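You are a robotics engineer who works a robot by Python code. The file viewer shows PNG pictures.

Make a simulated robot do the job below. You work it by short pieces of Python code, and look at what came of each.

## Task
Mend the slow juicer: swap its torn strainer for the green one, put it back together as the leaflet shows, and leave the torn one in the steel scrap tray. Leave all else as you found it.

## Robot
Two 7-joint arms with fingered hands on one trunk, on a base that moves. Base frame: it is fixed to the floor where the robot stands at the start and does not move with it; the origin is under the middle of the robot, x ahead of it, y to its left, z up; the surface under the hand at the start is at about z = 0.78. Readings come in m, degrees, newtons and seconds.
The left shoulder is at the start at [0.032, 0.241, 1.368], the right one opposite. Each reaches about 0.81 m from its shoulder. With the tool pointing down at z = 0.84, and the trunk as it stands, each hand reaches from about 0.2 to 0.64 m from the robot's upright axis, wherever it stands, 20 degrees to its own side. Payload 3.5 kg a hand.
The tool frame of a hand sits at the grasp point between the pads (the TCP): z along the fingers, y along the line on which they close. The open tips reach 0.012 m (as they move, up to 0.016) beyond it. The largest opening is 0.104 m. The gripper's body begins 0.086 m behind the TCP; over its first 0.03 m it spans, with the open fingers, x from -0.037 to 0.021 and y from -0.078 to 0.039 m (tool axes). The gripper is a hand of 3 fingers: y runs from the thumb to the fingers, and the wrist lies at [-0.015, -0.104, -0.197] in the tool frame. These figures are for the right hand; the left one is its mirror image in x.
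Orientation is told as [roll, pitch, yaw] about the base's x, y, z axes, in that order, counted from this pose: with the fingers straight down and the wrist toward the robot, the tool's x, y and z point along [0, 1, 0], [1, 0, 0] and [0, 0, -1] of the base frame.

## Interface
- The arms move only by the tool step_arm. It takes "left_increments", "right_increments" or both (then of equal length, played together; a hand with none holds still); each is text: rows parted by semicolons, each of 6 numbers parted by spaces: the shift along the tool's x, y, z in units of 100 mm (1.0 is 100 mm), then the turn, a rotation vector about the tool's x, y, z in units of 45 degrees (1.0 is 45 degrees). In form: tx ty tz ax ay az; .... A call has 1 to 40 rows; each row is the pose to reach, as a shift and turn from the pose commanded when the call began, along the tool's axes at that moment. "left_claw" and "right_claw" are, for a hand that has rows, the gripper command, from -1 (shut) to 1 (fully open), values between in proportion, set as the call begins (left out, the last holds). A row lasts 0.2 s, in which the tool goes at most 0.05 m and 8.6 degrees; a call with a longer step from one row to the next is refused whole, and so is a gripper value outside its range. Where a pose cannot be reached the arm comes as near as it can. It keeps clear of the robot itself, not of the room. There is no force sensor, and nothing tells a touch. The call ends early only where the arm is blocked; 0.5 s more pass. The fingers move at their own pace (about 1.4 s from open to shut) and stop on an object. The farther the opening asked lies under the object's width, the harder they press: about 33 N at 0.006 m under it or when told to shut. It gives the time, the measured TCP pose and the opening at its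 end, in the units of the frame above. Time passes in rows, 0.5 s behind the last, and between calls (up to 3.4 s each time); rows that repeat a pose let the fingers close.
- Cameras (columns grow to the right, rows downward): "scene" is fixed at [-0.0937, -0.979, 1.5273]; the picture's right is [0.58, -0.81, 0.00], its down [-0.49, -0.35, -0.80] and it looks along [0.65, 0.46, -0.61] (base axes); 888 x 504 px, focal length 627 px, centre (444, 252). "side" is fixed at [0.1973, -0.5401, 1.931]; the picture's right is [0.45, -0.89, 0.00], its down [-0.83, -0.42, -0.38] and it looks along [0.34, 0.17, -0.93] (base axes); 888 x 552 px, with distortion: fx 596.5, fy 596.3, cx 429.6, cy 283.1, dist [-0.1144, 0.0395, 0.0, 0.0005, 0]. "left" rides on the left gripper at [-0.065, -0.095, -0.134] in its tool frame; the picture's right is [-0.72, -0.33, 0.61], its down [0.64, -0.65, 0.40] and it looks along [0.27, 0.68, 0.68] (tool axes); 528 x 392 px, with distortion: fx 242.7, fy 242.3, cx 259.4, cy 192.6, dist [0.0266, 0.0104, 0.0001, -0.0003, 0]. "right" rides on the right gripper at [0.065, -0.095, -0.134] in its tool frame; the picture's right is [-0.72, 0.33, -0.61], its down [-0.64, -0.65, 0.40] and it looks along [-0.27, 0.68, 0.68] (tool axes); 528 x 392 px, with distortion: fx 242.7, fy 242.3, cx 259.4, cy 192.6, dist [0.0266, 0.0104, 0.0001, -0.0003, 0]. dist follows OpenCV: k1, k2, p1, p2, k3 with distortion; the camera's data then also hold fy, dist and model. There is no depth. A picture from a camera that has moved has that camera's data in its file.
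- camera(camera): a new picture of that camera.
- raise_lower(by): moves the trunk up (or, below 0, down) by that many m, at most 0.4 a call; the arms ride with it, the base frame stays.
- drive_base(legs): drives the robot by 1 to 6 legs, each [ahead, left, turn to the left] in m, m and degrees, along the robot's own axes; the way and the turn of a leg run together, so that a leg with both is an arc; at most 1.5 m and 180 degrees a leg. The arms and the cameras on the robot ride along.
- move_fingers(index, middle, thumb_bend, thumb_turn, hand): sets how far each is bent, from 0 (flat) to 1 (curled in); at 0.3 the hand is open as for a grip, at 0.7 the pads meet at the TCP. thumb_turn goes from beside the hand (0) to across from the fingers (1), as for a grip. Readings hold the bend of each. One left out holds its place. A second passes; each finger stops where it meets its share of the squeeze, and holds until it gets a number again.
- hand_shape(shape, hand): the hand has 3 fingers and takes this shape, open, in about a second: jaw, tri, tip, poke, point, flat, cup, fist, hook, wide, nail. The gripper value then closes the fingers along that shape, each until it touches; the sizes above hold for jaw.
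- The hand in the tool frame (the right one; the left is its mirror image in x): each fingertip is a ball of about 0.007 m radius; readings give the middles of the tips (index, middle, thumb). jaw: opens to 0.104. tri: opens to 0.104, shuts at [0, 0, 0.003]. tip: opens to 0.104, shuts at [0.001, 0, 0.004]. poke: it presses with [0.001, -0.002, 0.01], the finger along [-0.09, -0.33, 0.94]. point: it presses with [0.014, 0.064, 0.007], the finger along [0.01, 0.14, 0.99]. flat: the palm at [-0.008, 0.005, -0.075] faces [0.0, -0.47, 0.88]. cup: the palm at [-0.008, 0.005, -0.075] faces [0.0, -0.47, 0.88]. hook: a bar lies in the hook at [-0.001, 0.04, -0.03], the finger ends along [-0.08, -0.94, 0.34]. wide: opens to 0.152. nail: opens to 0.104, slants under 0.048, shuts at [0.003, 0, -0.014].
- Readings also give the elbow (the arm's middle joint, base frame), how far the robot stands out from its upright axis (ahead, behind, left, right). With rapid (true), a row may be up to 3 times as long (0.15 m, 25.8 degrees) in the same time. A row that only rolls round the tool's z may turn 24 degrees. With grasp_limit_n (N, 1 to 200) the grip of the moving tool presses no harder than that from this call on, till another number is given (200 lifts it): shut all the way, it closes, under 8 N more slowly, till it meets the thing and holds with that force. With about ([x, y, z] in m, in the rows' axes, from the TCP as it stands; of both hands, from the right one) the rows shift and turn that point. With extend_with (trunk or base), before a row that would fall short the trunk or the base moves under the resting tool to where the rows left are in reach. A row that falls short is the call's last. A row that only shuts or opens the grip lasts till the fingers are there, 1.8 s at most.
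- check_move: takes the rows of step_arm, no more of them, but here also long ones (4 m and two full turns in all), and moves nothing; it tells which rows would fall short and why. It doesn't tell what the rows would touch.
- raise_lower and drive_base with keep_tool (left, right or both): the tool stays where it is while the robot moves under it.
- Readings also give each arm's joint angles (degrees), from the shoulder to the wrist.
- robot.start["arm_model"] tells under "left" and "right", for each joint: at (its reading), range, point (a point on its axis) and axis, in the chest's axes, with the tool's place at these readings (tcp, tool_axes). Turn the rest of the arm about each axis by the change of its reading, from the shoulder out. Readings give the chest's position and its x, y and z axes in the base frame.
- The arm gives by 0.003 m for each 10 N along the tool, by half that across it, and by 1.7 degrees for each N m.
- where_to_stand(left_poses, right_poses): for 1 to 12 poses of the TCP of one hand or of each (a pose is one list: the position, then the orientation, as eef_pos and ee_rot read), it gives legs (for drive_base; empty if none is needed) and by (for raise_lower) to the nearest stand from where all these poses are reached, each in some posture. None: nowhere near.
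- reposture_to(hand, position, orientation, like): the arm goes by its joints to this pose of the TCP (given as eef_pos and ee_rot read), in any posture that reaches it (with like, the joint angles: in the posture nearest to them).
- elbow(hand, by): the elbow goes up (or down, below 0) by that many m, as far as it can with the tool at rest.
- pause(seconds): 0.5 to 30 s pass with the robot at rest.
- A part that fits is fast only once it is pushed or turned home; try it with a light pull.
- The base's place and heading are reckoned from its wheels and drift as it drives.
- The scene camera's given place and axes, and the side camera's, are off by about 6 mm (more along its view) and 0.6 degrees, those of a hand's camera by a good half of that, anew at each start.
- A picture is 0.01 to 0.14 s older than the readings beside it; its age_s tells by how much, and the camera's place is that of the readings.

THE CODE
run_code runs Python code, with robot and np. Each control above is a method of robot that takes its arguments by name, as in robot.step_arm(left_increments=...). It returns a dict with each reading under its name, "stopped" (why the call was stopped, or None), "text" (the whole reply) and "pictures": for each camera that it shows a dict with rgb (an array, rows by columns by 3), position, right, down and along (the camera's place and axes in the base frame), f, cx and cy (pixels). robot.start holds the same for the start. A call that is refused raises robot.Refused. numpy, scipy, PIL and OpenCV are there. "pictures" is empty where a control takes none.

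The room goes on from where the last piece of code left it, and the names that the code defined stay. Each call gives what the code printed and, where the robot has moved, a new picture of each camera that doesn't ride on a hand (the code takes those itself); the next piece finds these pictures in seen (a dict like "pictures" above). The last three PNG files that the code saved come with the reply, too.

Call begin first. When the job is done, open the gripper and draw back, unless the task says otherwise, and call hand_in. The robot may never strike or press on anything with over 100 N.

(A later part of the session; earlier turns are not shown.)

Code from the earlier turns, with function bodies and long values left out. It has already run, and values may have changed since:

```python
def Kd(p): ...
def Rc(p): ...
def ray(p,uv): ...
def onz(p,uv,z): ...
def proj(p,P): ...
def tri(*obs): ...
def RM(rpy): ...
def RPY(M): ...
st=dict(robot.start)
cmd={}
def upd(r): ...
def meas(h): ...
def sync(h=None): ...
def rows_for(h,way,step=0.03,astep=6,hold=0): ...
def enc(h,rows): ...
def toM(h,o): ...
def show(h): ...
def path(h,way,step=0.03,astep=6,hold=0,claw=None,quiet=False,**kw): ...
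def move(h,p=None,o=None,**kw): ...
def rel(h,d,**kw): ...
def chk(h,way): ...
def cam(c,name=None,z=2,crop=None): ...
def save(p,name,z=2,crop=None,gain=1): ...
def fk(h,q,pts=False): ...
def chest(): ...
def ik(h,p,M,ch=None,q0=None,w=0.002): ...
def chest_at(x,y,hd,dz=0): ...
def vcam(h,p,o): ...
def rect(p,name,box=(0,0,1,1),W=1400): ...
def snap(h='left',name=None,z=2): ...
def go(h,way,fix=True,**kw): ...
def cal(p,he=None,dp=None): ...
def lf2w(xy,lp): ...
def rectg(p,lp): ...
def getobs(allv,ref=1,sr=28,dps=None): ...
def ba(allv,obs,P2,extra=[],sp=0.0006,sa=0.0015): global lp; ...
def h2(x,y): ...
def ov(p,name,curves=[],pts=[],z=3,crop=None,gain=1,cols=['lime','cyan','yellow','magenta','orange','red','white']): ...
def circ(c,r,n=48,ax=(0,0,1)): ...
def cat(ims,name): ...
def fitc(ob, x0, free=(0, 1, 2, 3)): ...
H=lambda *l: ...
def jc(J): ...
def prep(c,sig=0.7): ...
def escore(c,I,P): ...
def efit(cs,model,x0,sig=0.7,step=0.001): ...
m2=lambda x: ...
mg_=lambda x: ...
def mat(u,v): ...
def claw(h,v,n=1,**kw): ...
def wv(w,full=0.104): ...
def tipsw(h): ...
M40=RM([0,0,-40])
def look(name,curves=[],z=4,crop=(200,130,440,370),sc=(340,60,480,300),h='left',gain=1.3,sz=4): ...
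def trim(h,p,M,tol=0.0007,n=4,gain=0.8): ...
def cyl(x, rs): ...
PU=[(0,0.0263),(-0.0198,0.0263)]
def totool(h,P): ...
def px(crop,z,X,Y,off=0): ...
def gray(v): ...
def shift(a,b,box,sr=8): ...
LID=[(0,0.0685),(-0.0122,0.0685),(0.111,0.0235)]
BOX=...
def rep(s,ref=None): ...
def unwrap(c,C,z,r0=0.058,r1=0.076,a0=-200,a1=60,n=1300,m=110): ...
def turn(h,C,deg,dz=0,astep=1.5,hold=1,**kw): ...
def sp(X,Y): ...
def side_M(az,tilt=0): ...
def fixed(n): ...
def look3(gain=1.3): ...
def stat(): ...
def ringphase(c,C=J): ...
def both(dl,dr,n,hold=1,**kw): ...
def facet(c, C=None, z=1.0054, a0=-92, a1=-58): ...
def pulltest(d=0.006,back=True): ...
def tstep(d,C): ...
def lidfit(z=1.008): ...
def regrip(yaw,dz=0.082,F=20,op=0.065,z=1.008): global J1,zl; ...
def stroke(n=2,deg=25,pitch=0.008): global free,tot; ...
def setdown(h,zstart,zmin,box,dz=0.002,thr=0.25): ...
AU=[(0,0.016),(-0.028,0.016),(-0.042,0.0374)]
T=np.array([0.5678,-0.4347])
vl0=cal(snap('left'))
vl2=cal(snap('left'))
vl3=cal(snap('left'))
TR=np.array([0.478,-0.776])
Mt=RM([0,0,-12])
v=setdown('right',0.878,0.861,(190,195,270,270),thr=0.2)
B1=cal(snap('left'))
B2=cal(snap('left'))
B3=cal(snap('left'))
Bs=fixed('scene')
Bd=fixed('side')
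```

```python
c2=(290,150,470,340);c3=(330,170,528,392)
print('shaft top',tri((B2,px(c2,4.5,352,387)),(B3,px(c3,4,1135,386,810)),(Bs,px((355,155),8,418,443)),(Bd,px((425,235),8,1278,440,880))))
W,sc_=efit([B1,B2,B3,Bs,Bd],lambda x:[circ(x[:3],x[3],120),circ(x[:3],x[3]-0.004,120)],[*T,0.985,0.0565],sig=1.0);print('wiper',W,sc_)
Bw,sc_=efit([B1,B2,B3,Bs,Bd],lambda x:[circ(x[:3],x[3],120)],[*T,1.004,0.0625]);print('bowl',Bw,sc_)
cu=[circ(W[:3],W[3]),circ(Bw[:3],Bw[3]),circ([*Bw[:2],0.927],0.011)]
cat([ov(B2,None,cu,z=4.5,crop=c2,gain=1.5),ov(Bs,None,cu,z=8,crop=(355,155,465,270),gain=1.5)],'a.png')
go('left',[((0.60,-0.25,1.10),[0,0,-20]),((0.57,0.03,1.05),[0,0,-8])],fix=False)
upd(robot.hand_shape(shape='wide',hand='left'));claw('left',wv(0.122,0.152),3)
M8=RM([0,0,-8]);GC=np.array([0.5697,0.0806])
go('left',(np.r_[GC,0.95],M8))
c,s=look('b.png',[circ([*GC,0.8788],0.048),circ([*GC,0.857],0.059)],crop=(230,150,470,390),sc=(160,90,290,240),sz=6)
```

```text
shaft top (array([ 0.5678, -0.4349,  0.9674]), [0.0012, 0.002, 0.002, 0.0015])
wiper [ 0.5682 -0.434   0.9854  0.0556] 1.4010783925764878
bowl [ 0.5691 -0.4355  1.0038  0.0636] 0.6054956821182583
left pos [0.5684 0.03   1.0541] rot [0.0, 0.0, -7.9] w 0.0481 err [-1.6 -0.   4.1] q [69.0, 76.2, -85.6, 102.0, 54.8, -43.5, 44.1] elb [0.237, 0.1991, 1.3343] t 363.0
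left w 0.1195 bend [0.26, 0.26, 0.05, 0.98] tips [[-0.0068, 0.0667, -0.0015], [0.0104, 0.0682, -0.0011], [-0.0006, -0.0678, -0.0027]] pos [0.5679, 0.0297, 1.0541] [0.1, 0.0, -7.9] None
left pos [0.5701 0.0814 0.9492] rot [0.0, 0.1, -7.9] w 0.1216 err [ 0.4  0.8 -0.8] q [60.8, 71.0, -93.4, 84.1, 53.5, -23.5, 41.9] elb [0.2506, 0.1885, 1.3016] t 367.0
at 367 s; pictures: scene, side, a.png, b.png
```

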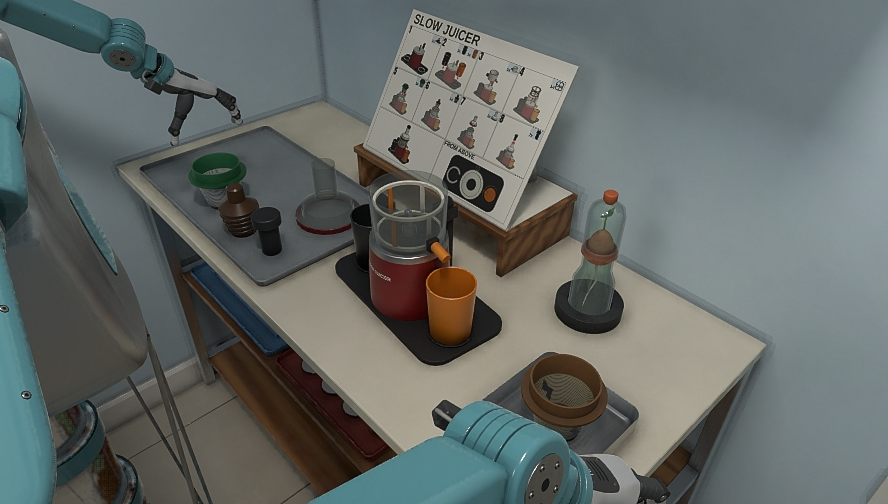

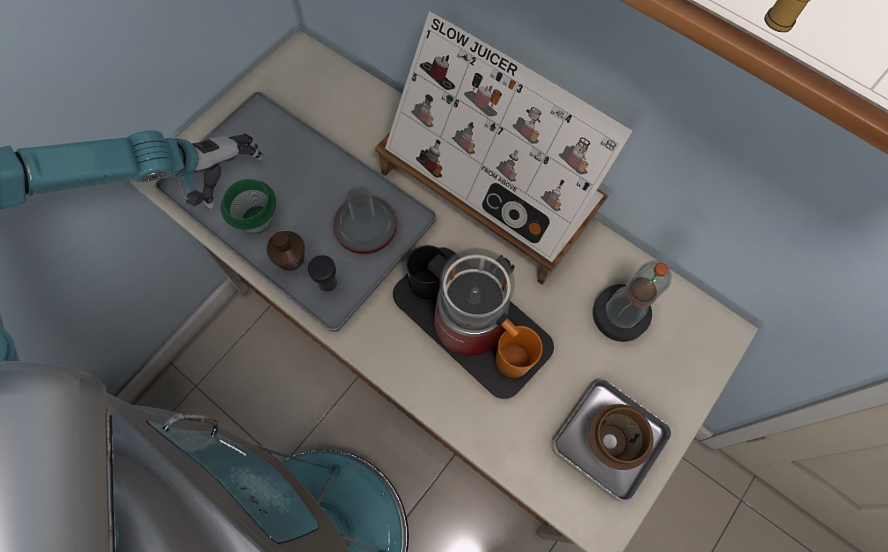

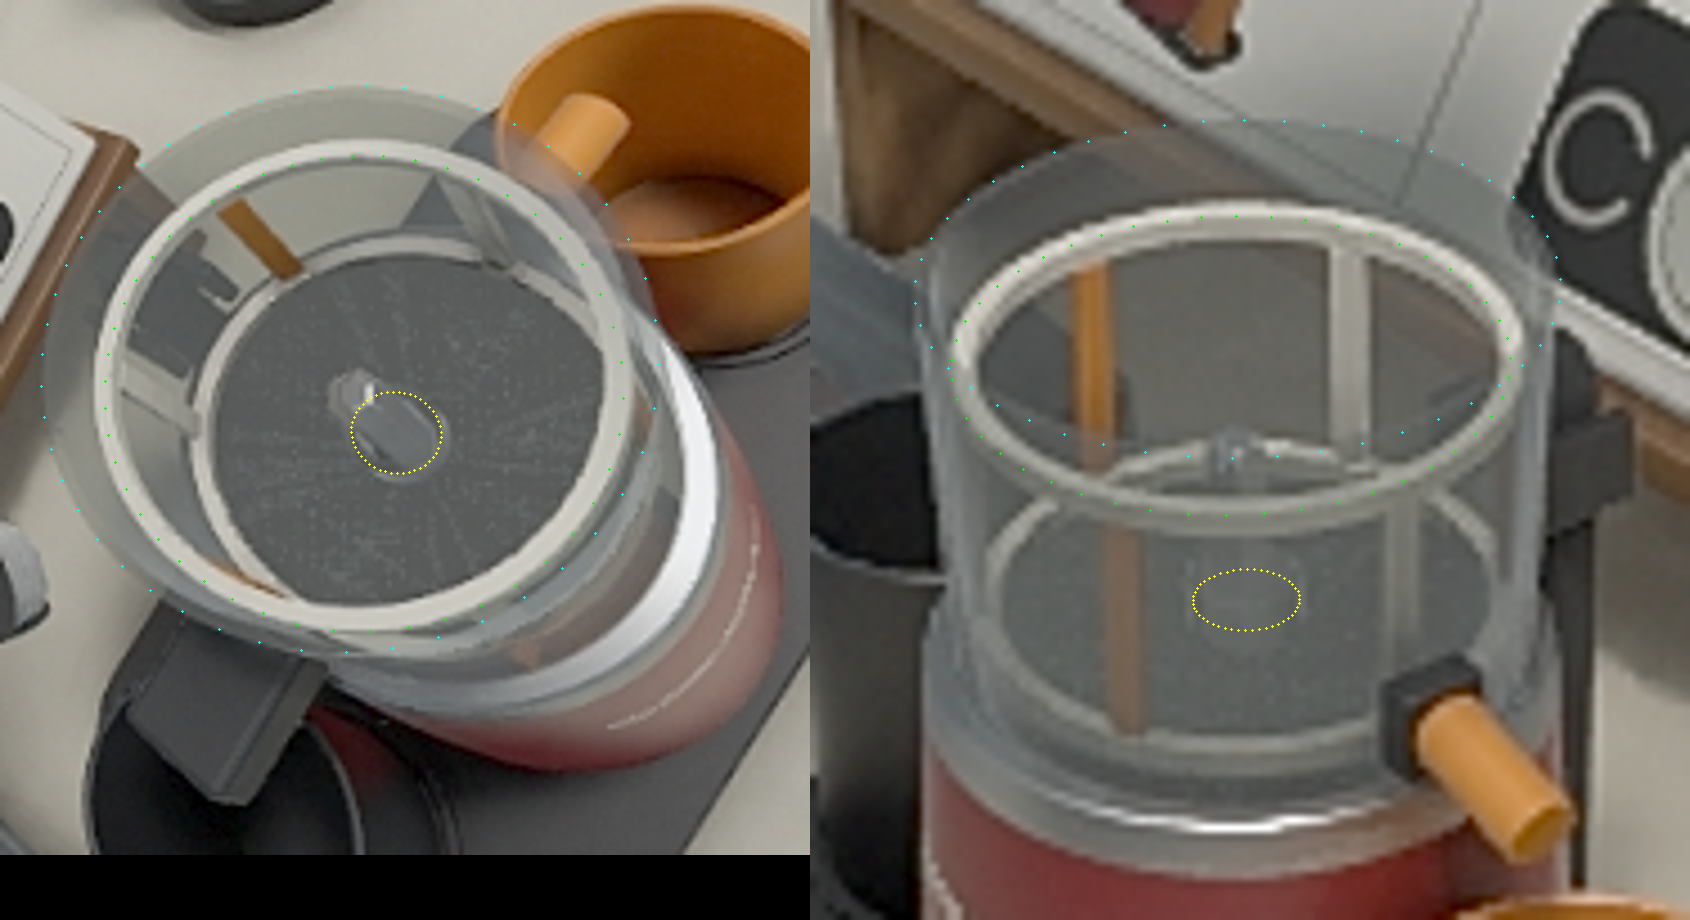

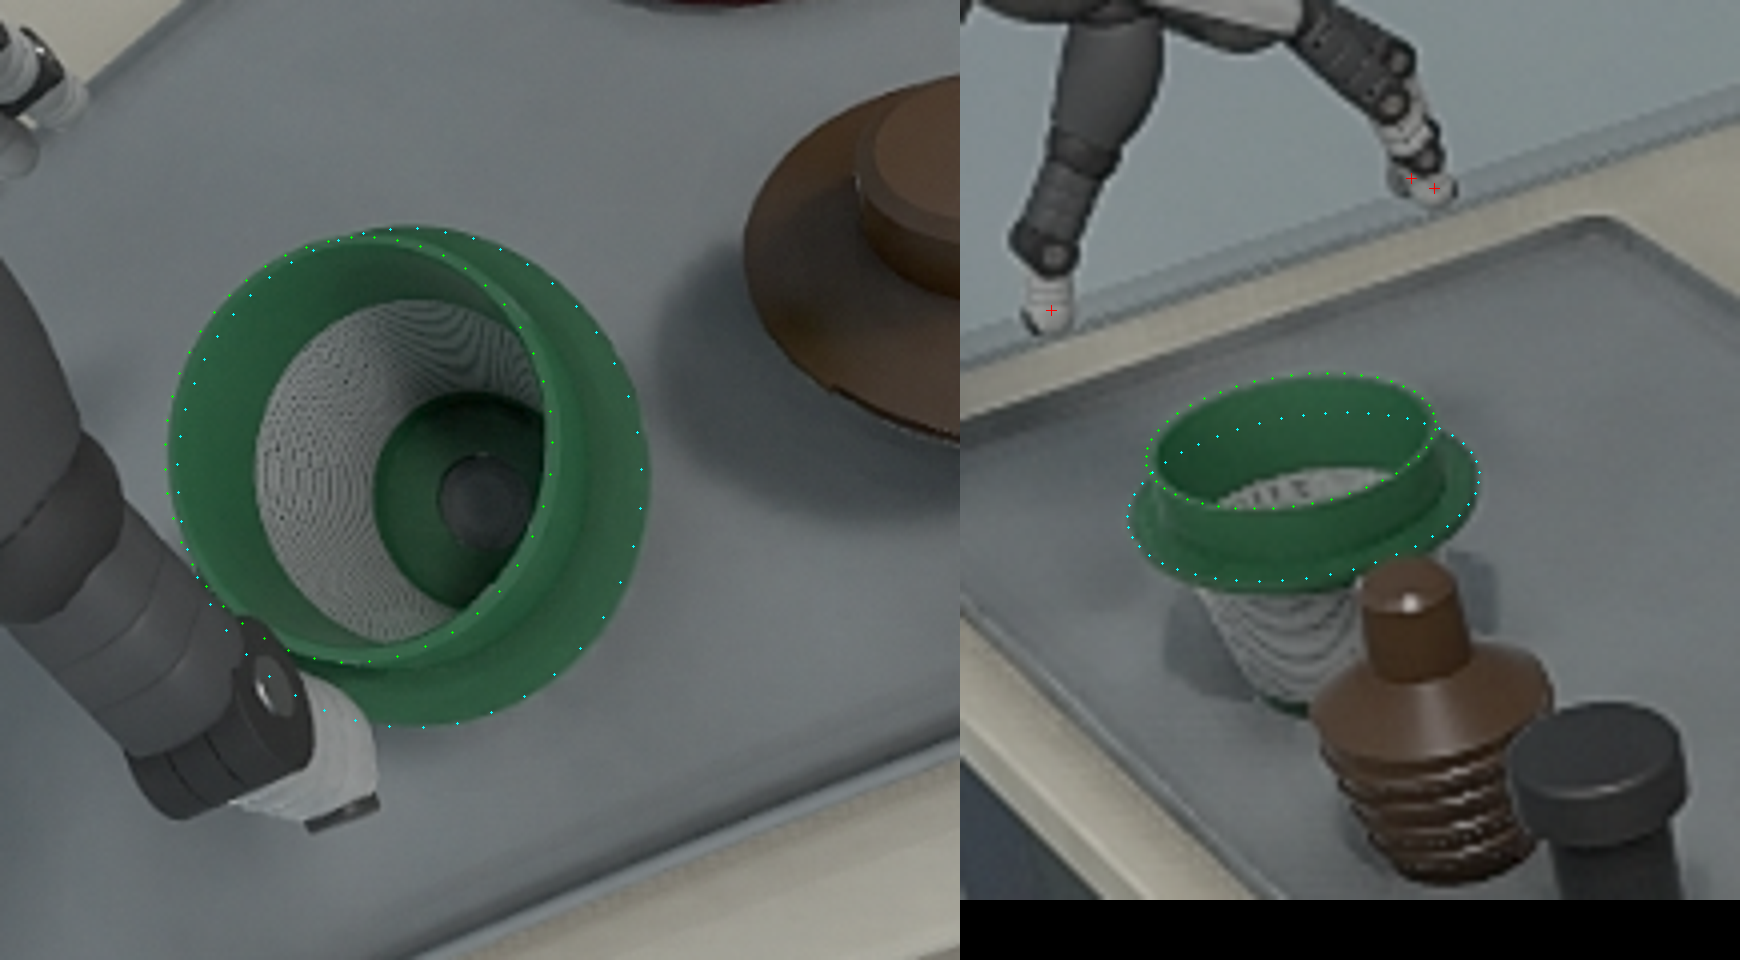

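```python
GS=[(0,0.048),(0,0.0455),(-0.0215,0.059),(-0.0895,0.0125),(-0.081,0.030),(-0.0265,0.0405)]
x,sc_=efit([c,s],lambda x:cyl([*x,0,0],GS[:3]),[0.569,0.080,0.8785]);print(x,sc_)
GC=np.array([0.5692,0.0801])
pg=np.r_[GC,0.8735]-M8@np.array([0.0015,-0.001,0])
go('left',(pg,M8),step=0.012,fix=False);trim('left',pg,M8,tol=0.001,n=2)
g0=cal(snap('left'));gs0=fixed('scene');Pg0=meas('left')
claw('left',-1,8,grasp_limit_n=12)
g1=cal(snap('left'))
sync('left');rel('left',[0,0,0.03],step=0.004,hold=1)
g2=cal(snap('left'));print(st['left_fingertips'])
crp=(215,150,400,370)
cat([ov(g0,None,cyl([*GC,0.8785,0,0],GS),z=4.3,crop=crp,gain=1.5),ov(g2,None,cyl([*GC,0.8785+0.03,0,0],GS),z=4.3,crop=crp,gain=1.5)],'a.png')
for b in [(340,215,365,275),(255,172,310,195),(300,235,335,280)]: print(shift(g0,g1,b),shift(g0,g2,b))
```

```text
[0.569  0.0791 0.8792] 1.9438070465001842
left pos [0.5708 0.0768 0.8729] rot [0.1, 0.1, -7.9] w 0.1216 err [ 0.8 -1.7 -0.6] q [51.4, 61.2, -91.8, 69.8, 47.1, -14.9, 46.9] elb [0.2677, 0.1583, 1.2602] t 368.8
  trim [0.2 0.7 0. ] [0.0, 0.0, -7.8]
left w 0.0924 bend [0.36, 0.37, 0.32, 0.98] tips [[-0.006, 0.0511, 0.0054], [0.0106, 0.0493, 0.004], [-0.0001, -0.0577, 0.0024]] pos [0.5707, 0.0792, 0.8745] [0.0, 0.0, -7.8] None
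left pos [0.5693 0.079  0.9039] rot [0.0, -0.1, -7.9] w 0.0924 err [-1.4 -0.2 -0.6] q [54.1, 65.6, -91.4, 76.4, 48.5, -18.6, 45.5] elb [0.2597, 0.1737, 1.2785] t 373.8
[[-0.006, 0.0511, 0.0054], [0.0106, 0.0493, 0.004], [-0.0001, -0.0577, 0.0024]]
[0.22 0.43 1.  ] [0.45 0.82 0.99]
[0.64 0.77 0.99] [0.74 0.91 0.99]
[0.91 0.03 0.99] [1.08 0.22 0.98]
at 374 s; pictures: scene, side, a.png
```

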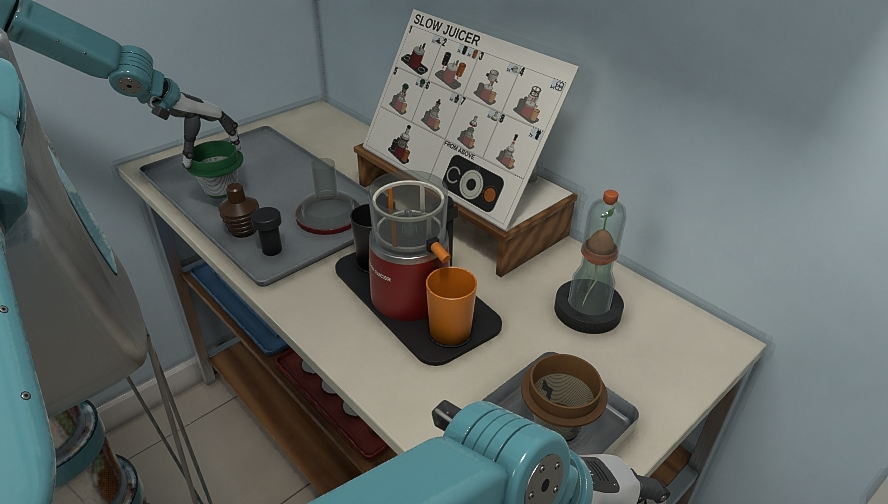

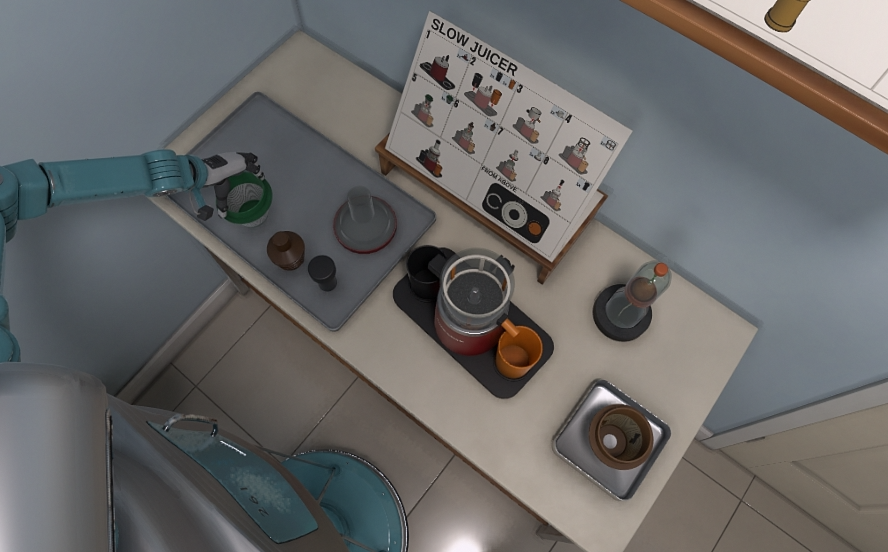

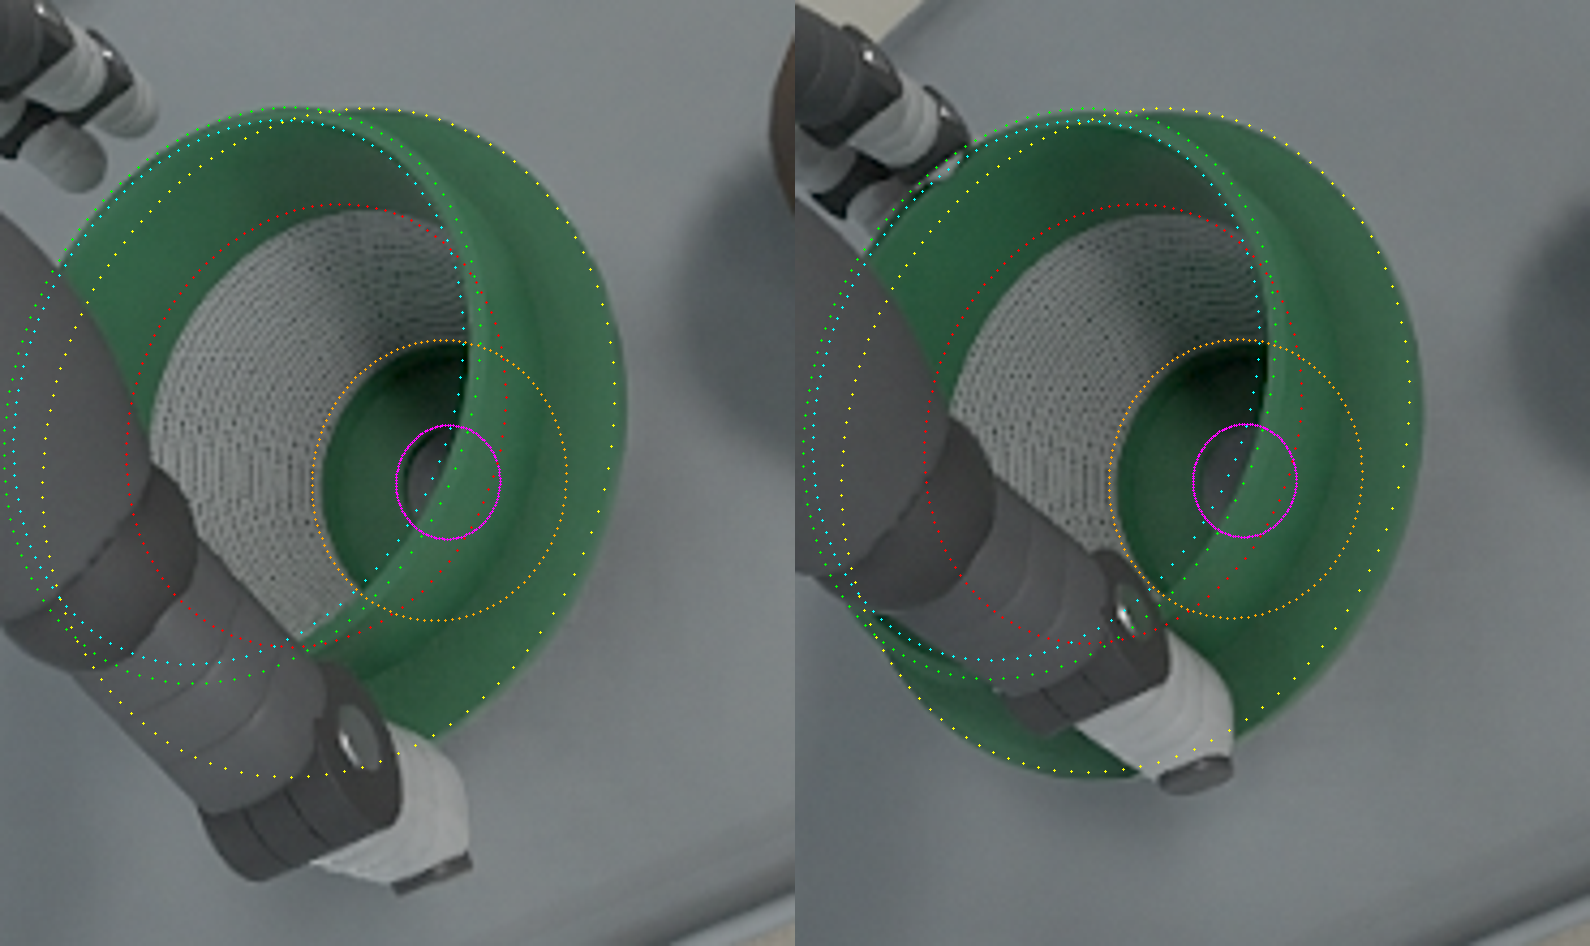

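```python
x,sc_=efit([g2],lambda x:cyl([x[0],x[1],0.9085,0,0],GS[:3]),[0.568,0.079],step=0.0007);print(x,sc_,totool('left',[*x,0.9085]))
rel('left',[0,0,0.11],step=0.015,quiet=True)
BC=np.array([0.5682,-0.4348])
goff=np.array([0.0,-0.0025,0])
go('left',[((0.565,0.03,1.10),[0,0,-12]),((0.56,-0.25,1.13),[0,0,-30]),(np.r_[BC,1.125]-M40@goff,M40)],step=0.02,astep=4)
c=cal(snap('left'));s=fixed('scene');d=fixed('side');p,M=meas('left')
x0=p+M@(goff+[0,0,-0.004])
GS2=[(0,0.048),(0,0.0455),(-0.0215,0.059),(-0.0245,0.059),(-0.094,0.032)]
x,sc_=efit([c,s],lambda x:cyl(x,GS2),[*x0,0,0],step=np.array([0.001]*3+[0.01]*2));print(x,sc_,totool('left',x[:3]))
for b in [(340,215,365,275),(255,172,310,195),(300,235,335,280)]: print(shift(g2,c,b))
cat([ov(c,None,cyl(x,GS2),z=4.3,crop=crp,gain=1.5),ov(s,None,cyl(x,GS2),z=6,crop=(350,90,470,250),gain=1.5)],'a.png')
```

```text
[0.5674 0.0798] 1.361043546308799 [ 0.0005 -0.002  -0.0046]
left pos [ 0.5707 -0.4366  1.1263] rot [0.1, -0.2, -40.2] w 0.09 err [ 0.6 -0.2  1.3] q [83.2, 9.4, -85.4, 72.1, 58.3, -59.9, 39.0] elb [0.3923, -0.0991, 1.3259] t 384.7
[ 0.569  -0.4345  1.1295  0.0093  0.0076] 2.629672742111956 [ 0.0005 -0.0026 -0.0032]
[-3.     -8.      0.8118]
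[-0.17 -0.33  0.99]
[ 0.18 -6.32  0.8 ]
at 385 s; pictures: scene, side, a.png
```

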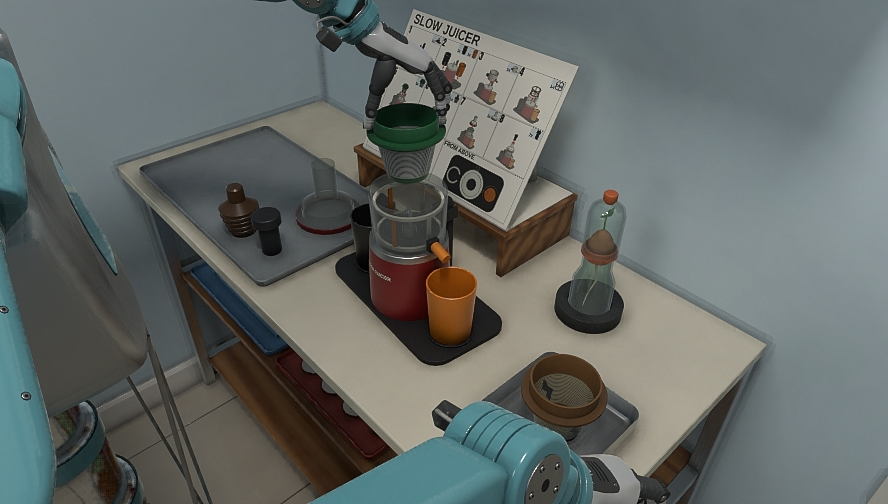

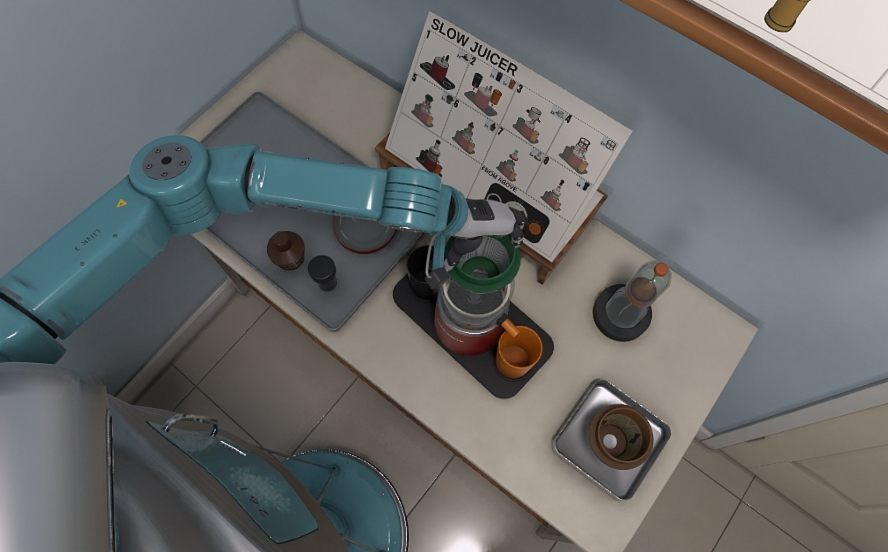

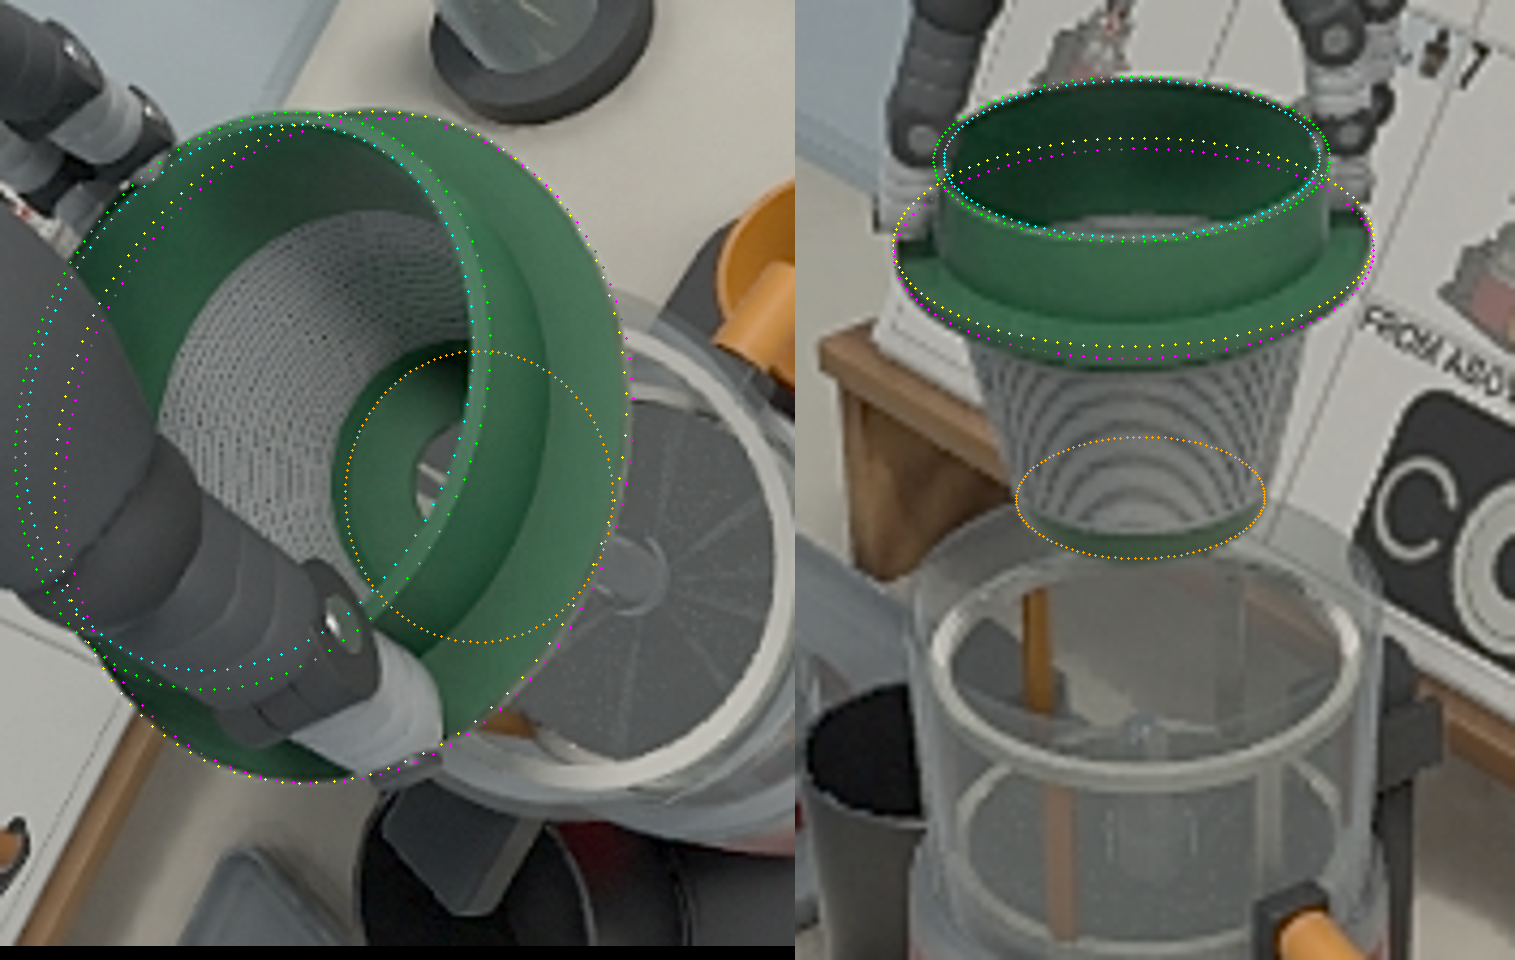

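```python
print(meas('left'))
print(GS, GS2, AU, PU, LID)
print(BOX)
```

```text
(array([ 0.5707, -0.4366,  1.1263]), array([[ 0.6455,  0.7638,  0.0038],
       [ 0.7638, -0.6455, -0.0009],
       [ 0.0017,  0.0035, -1.    ]]))
[(0, 0.048), (0, 0.0455), (-0.0215, 0.059), (-0.0895, 0.0125), (-0.081, 0.03), (-0.0265, 0.0405)] [(0, 0.048), (0, 0.0455), (-0.0215, 0.059), (-0.0245, 0.059), (-0.094, 0.032)] [(0, 0.016), (-0.028, 0.016), (-0.042, 0.0374)] [(0, 0.0263), (-0.0198, 0.0263)] [(0, 0.0685), (-0.0122, 0.0685), (0.111, 0.0235)]
{'ringL': (360, 185, 375, 212), 'ringR': (440, 185, 456, 212), 'ringF': (385, 210, 430, 225), 'spout': (430, 245, 452, 266), 'fork': (450, 203, 462, 225), 'body': (366, 262, 396, 288), 'wiper': (386, 222, 400, 250)}
at 385 s; pictures: none, as the robot has not moved
```

```python
sync('left')
p0=meas('left')[0]
go('left',(np.array([0.5703,-0.4366,1.06]),M40),step=0.008)
c,s=look('a.png',[],gain=1.5)
x,sc_=efit([c,s],lambda x:cyl(x,GS[:3]),[0.5686,-0.4345,1.063,0.005,0.005]);print(x,sc_, totool('left',x[:3]))
c,s=look('a.png',cyl(x,GS[:3]),gain=1.5)
Vg1=c
```

```text
left pos [ 0.5704 -0.4365  1.0597] rot [0.1, -0.1, -39.7] w 0.0913 err [ 0.1  0.1 -0.3] q [77.7, 8.0, -89.2, 68.2, 53.7, -53.4, 41.0] elb [0.3831, -0.1021, 1.2942] t 386.9
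[ 0.5685 -0.4343  1.0637 -0.0035  0.0127] 1.6797053370387212 [ 0.0005 -0.0029 -0.004 ]
at 387 s; pictures: scene, side, a.png
```

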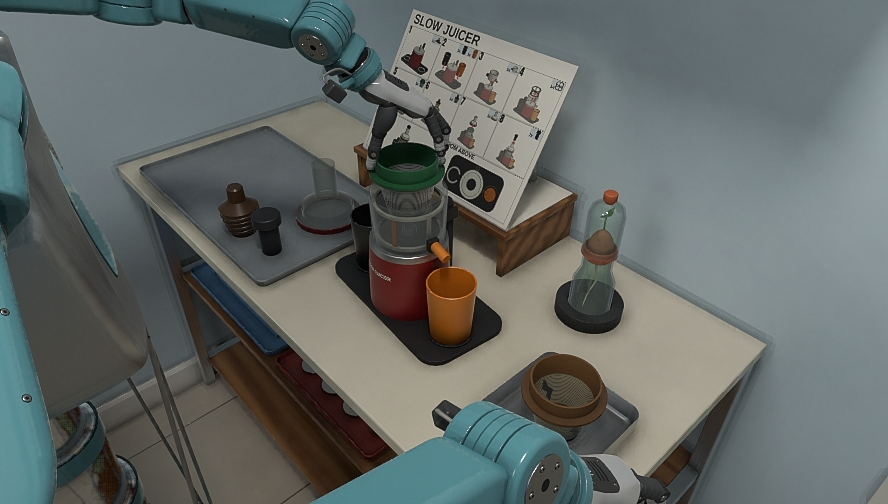

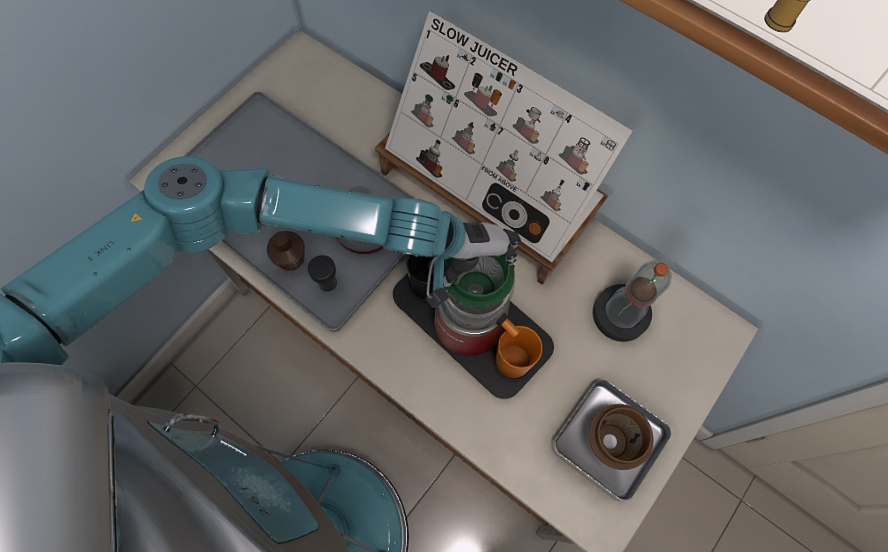

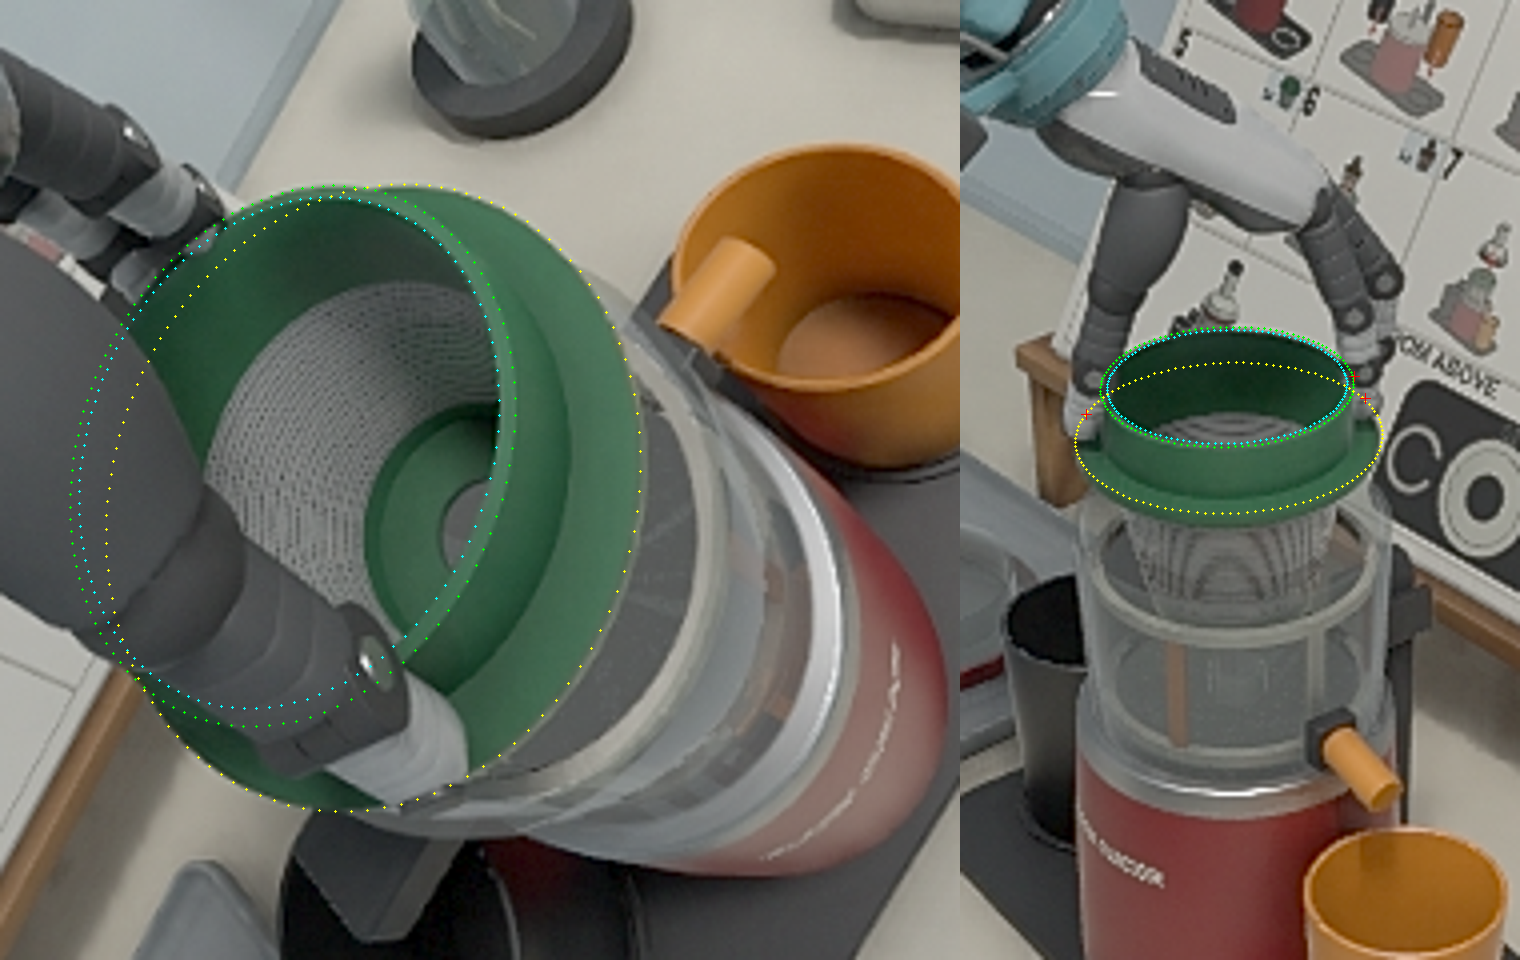

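```python
box=(255,172,310,195)
v0=snap('left');sync('left')
for z in [1.054,1.048,1.040,1.032,1.027,1.024,1.021,1.019]:
    rel('left',[0,0,z-cmd['left'][0][2]],step=0.004,quiet=True,hold=1);v=snap('left');d=shift(v0,v,box)
    print(round(cmd['left'][0][2],4),st['left_eef_pos'],st['left_ee_rot'],st['left_width'],d)
    if np.hypot(d[0],d[1])>0.3: print('touch');break
c,s=look('a.png',[],gain=1.5)
x,sc_=efit([c,s],lambda x:cyl(x,GS[:3]),[0.5686,-0.4345,meas('left')[0][2]+0.004,0.0,0.005]);print(x,sc_, totool('left',x[:3]))
c,s=look('a.png',cyl(x,GS[:3]),gain=1.5)
```

```text
1.054 [0.5708, -0.4368, 1.0526] [0.1, -0.1, -39.6] 0.0913 [-0.02 -0.07  1.  ]
1.048 [0.5708, -0.4359, 1.0476] [0.1, -0.2, -39.6] 0.0912 [-0.02 -0.32  0.99]
touch
[ 0.5694 -0.4348  1.0509 -0.0082  0.0054] 1.6719177325756902 [-0.     -0.0018 -0.0033]
at 388 s; pictures: scene, side, a.png
```

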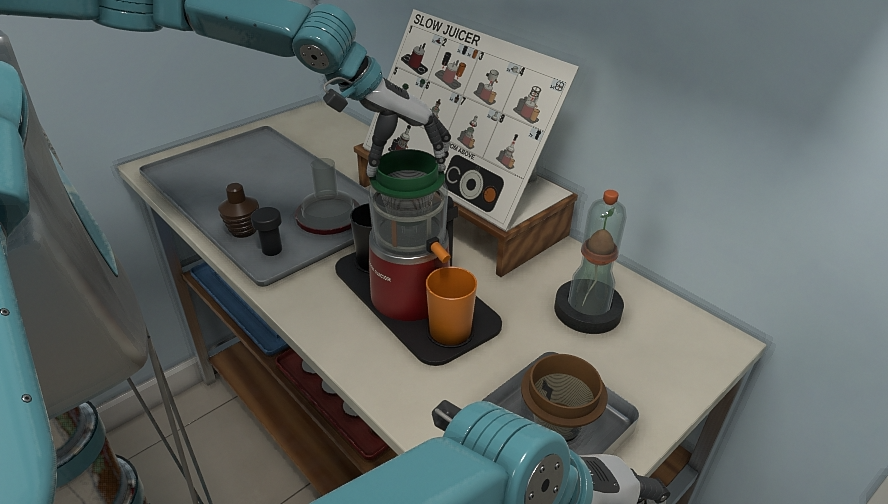

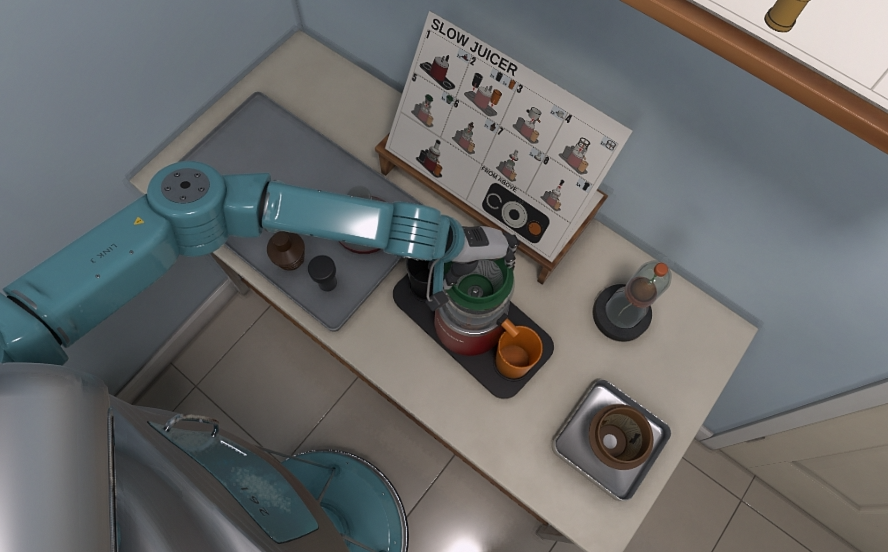

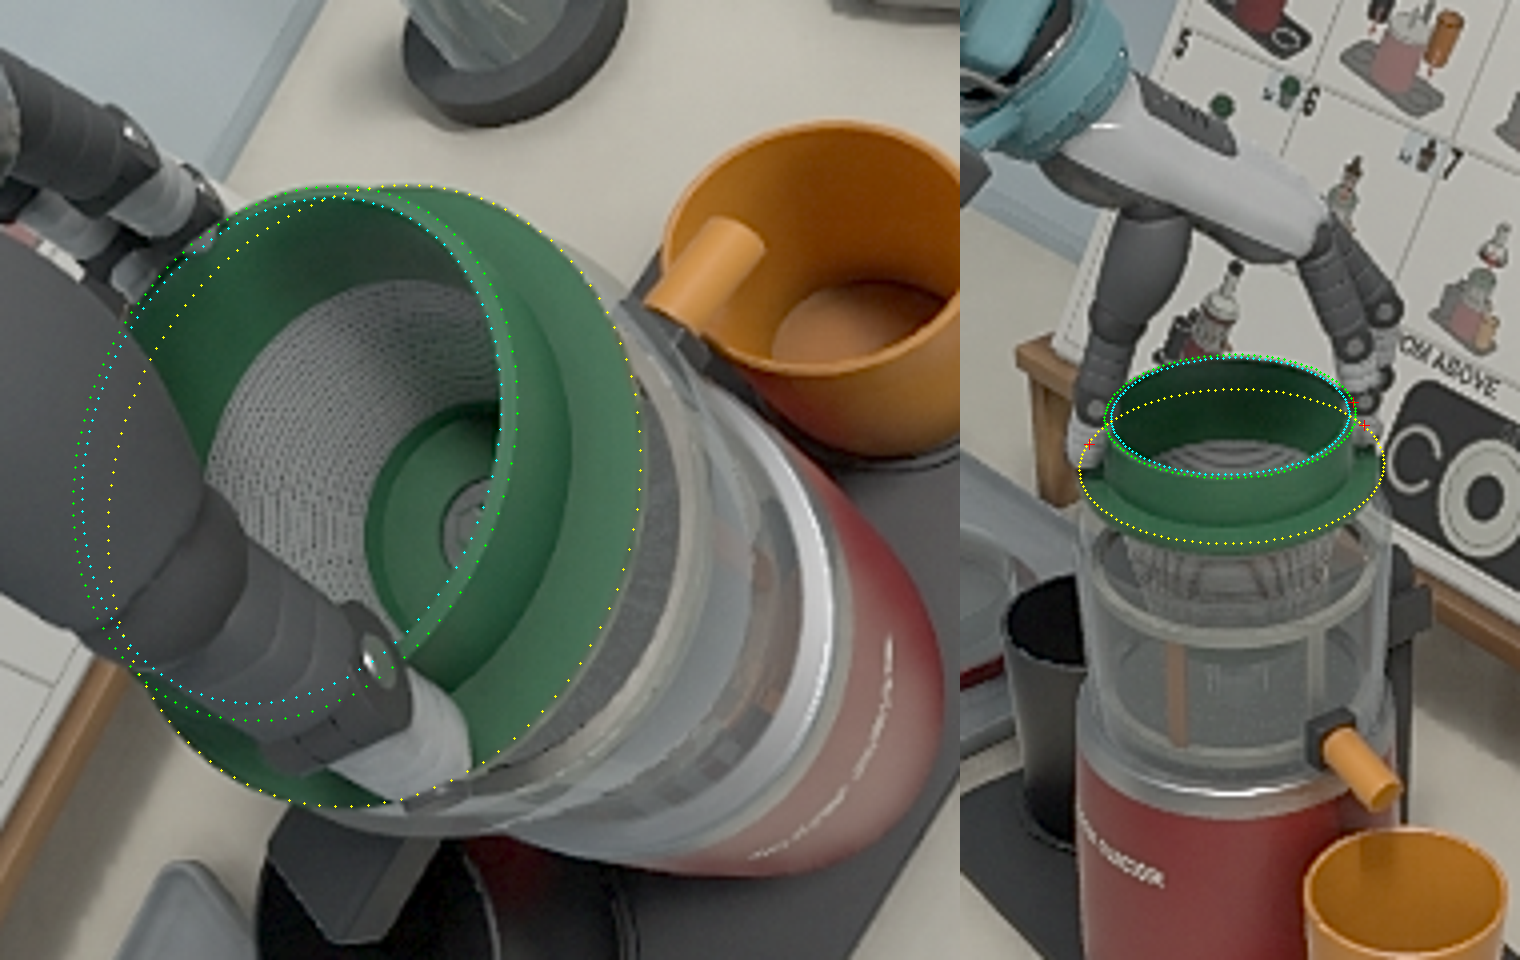

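```python
box=(285,222,318,250);box2=(275,185,320,215)
v0=snap('left');sync('left')
for z in [1.042,1.036,1.030,1.026,1.023,1.021,1.019,1.017]:
    rel('left',[0,0,z-cmd['left'][0][2]],step=0.004,quiet=True,hold=1);v=snap('left');d=shift(v0,v,box);d2=shift(v0,v,box2)
    print(round(cmd['left'][0][2],4),st['left_eef_pos'],st['left_ee_rot'],st['left_width'],d,d2)
    if np.hypot(d[0],d[1])>0.5: print('touch');break
c,s=look('a.png',[],gain=1.5)
x,sc_=efit([c,s],lambda x:cyl(x,GS[:3]),[0.5686,-0.4345,meas('left')[0][2]+0.004,0.0,0.005]);print(x,sc_, totool('left',x[:3]))
c,s=look('a.png',cyl(x,GS[:3]),gain=1.5)
```

```text
1.042 [0.5696, -0.437, 1.0399] [0.1, -0.2, -39.8] 0.0912 [-0.06 -0.09  1.  ] [-0.01  0.02  1.  ]
1.036 [0.5704, -0.4364, 1.0346] [0.0, -0.1, -39.6] 0.0912 [-0.12 -0.15  1.  ] [-0.01 -0.    1.  ]
1.03 [0.5703, -0.4354, 1.0293] [0.1, -0.1, -39.6] 0.0912 [-0.17 -0.24  1.  ] [-0.04  0.01  1.  ]
1.026 [0.5707, -0.436, 1.0254] [0.1, -0.1, -39.8] 0.0912 [-0.15 -0.26  1.  ] [-0.11  0.02  1.  ]
1.023 [0.5705, -0.4357, 1.0232] [0.0, 0.3, -39.7] 0.0906 [-0.23 -0.32  0.99] [-0.9  -0.01  0.99]
1.021 [0.5697, -0.4355, 1.0204] [0.1, 0.2, -39.7] 0.0906 [ 0.19 -0.74  0.99] [-1.07  0.29  0.99]
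touch
[ 0.5685 -0.4338  1.0251 -0.0008  0.0048] 1.6945252681918632 [ 0.0005 -0.002  -0.0047]
at 393 s; pictures: scene, side, a.png
```

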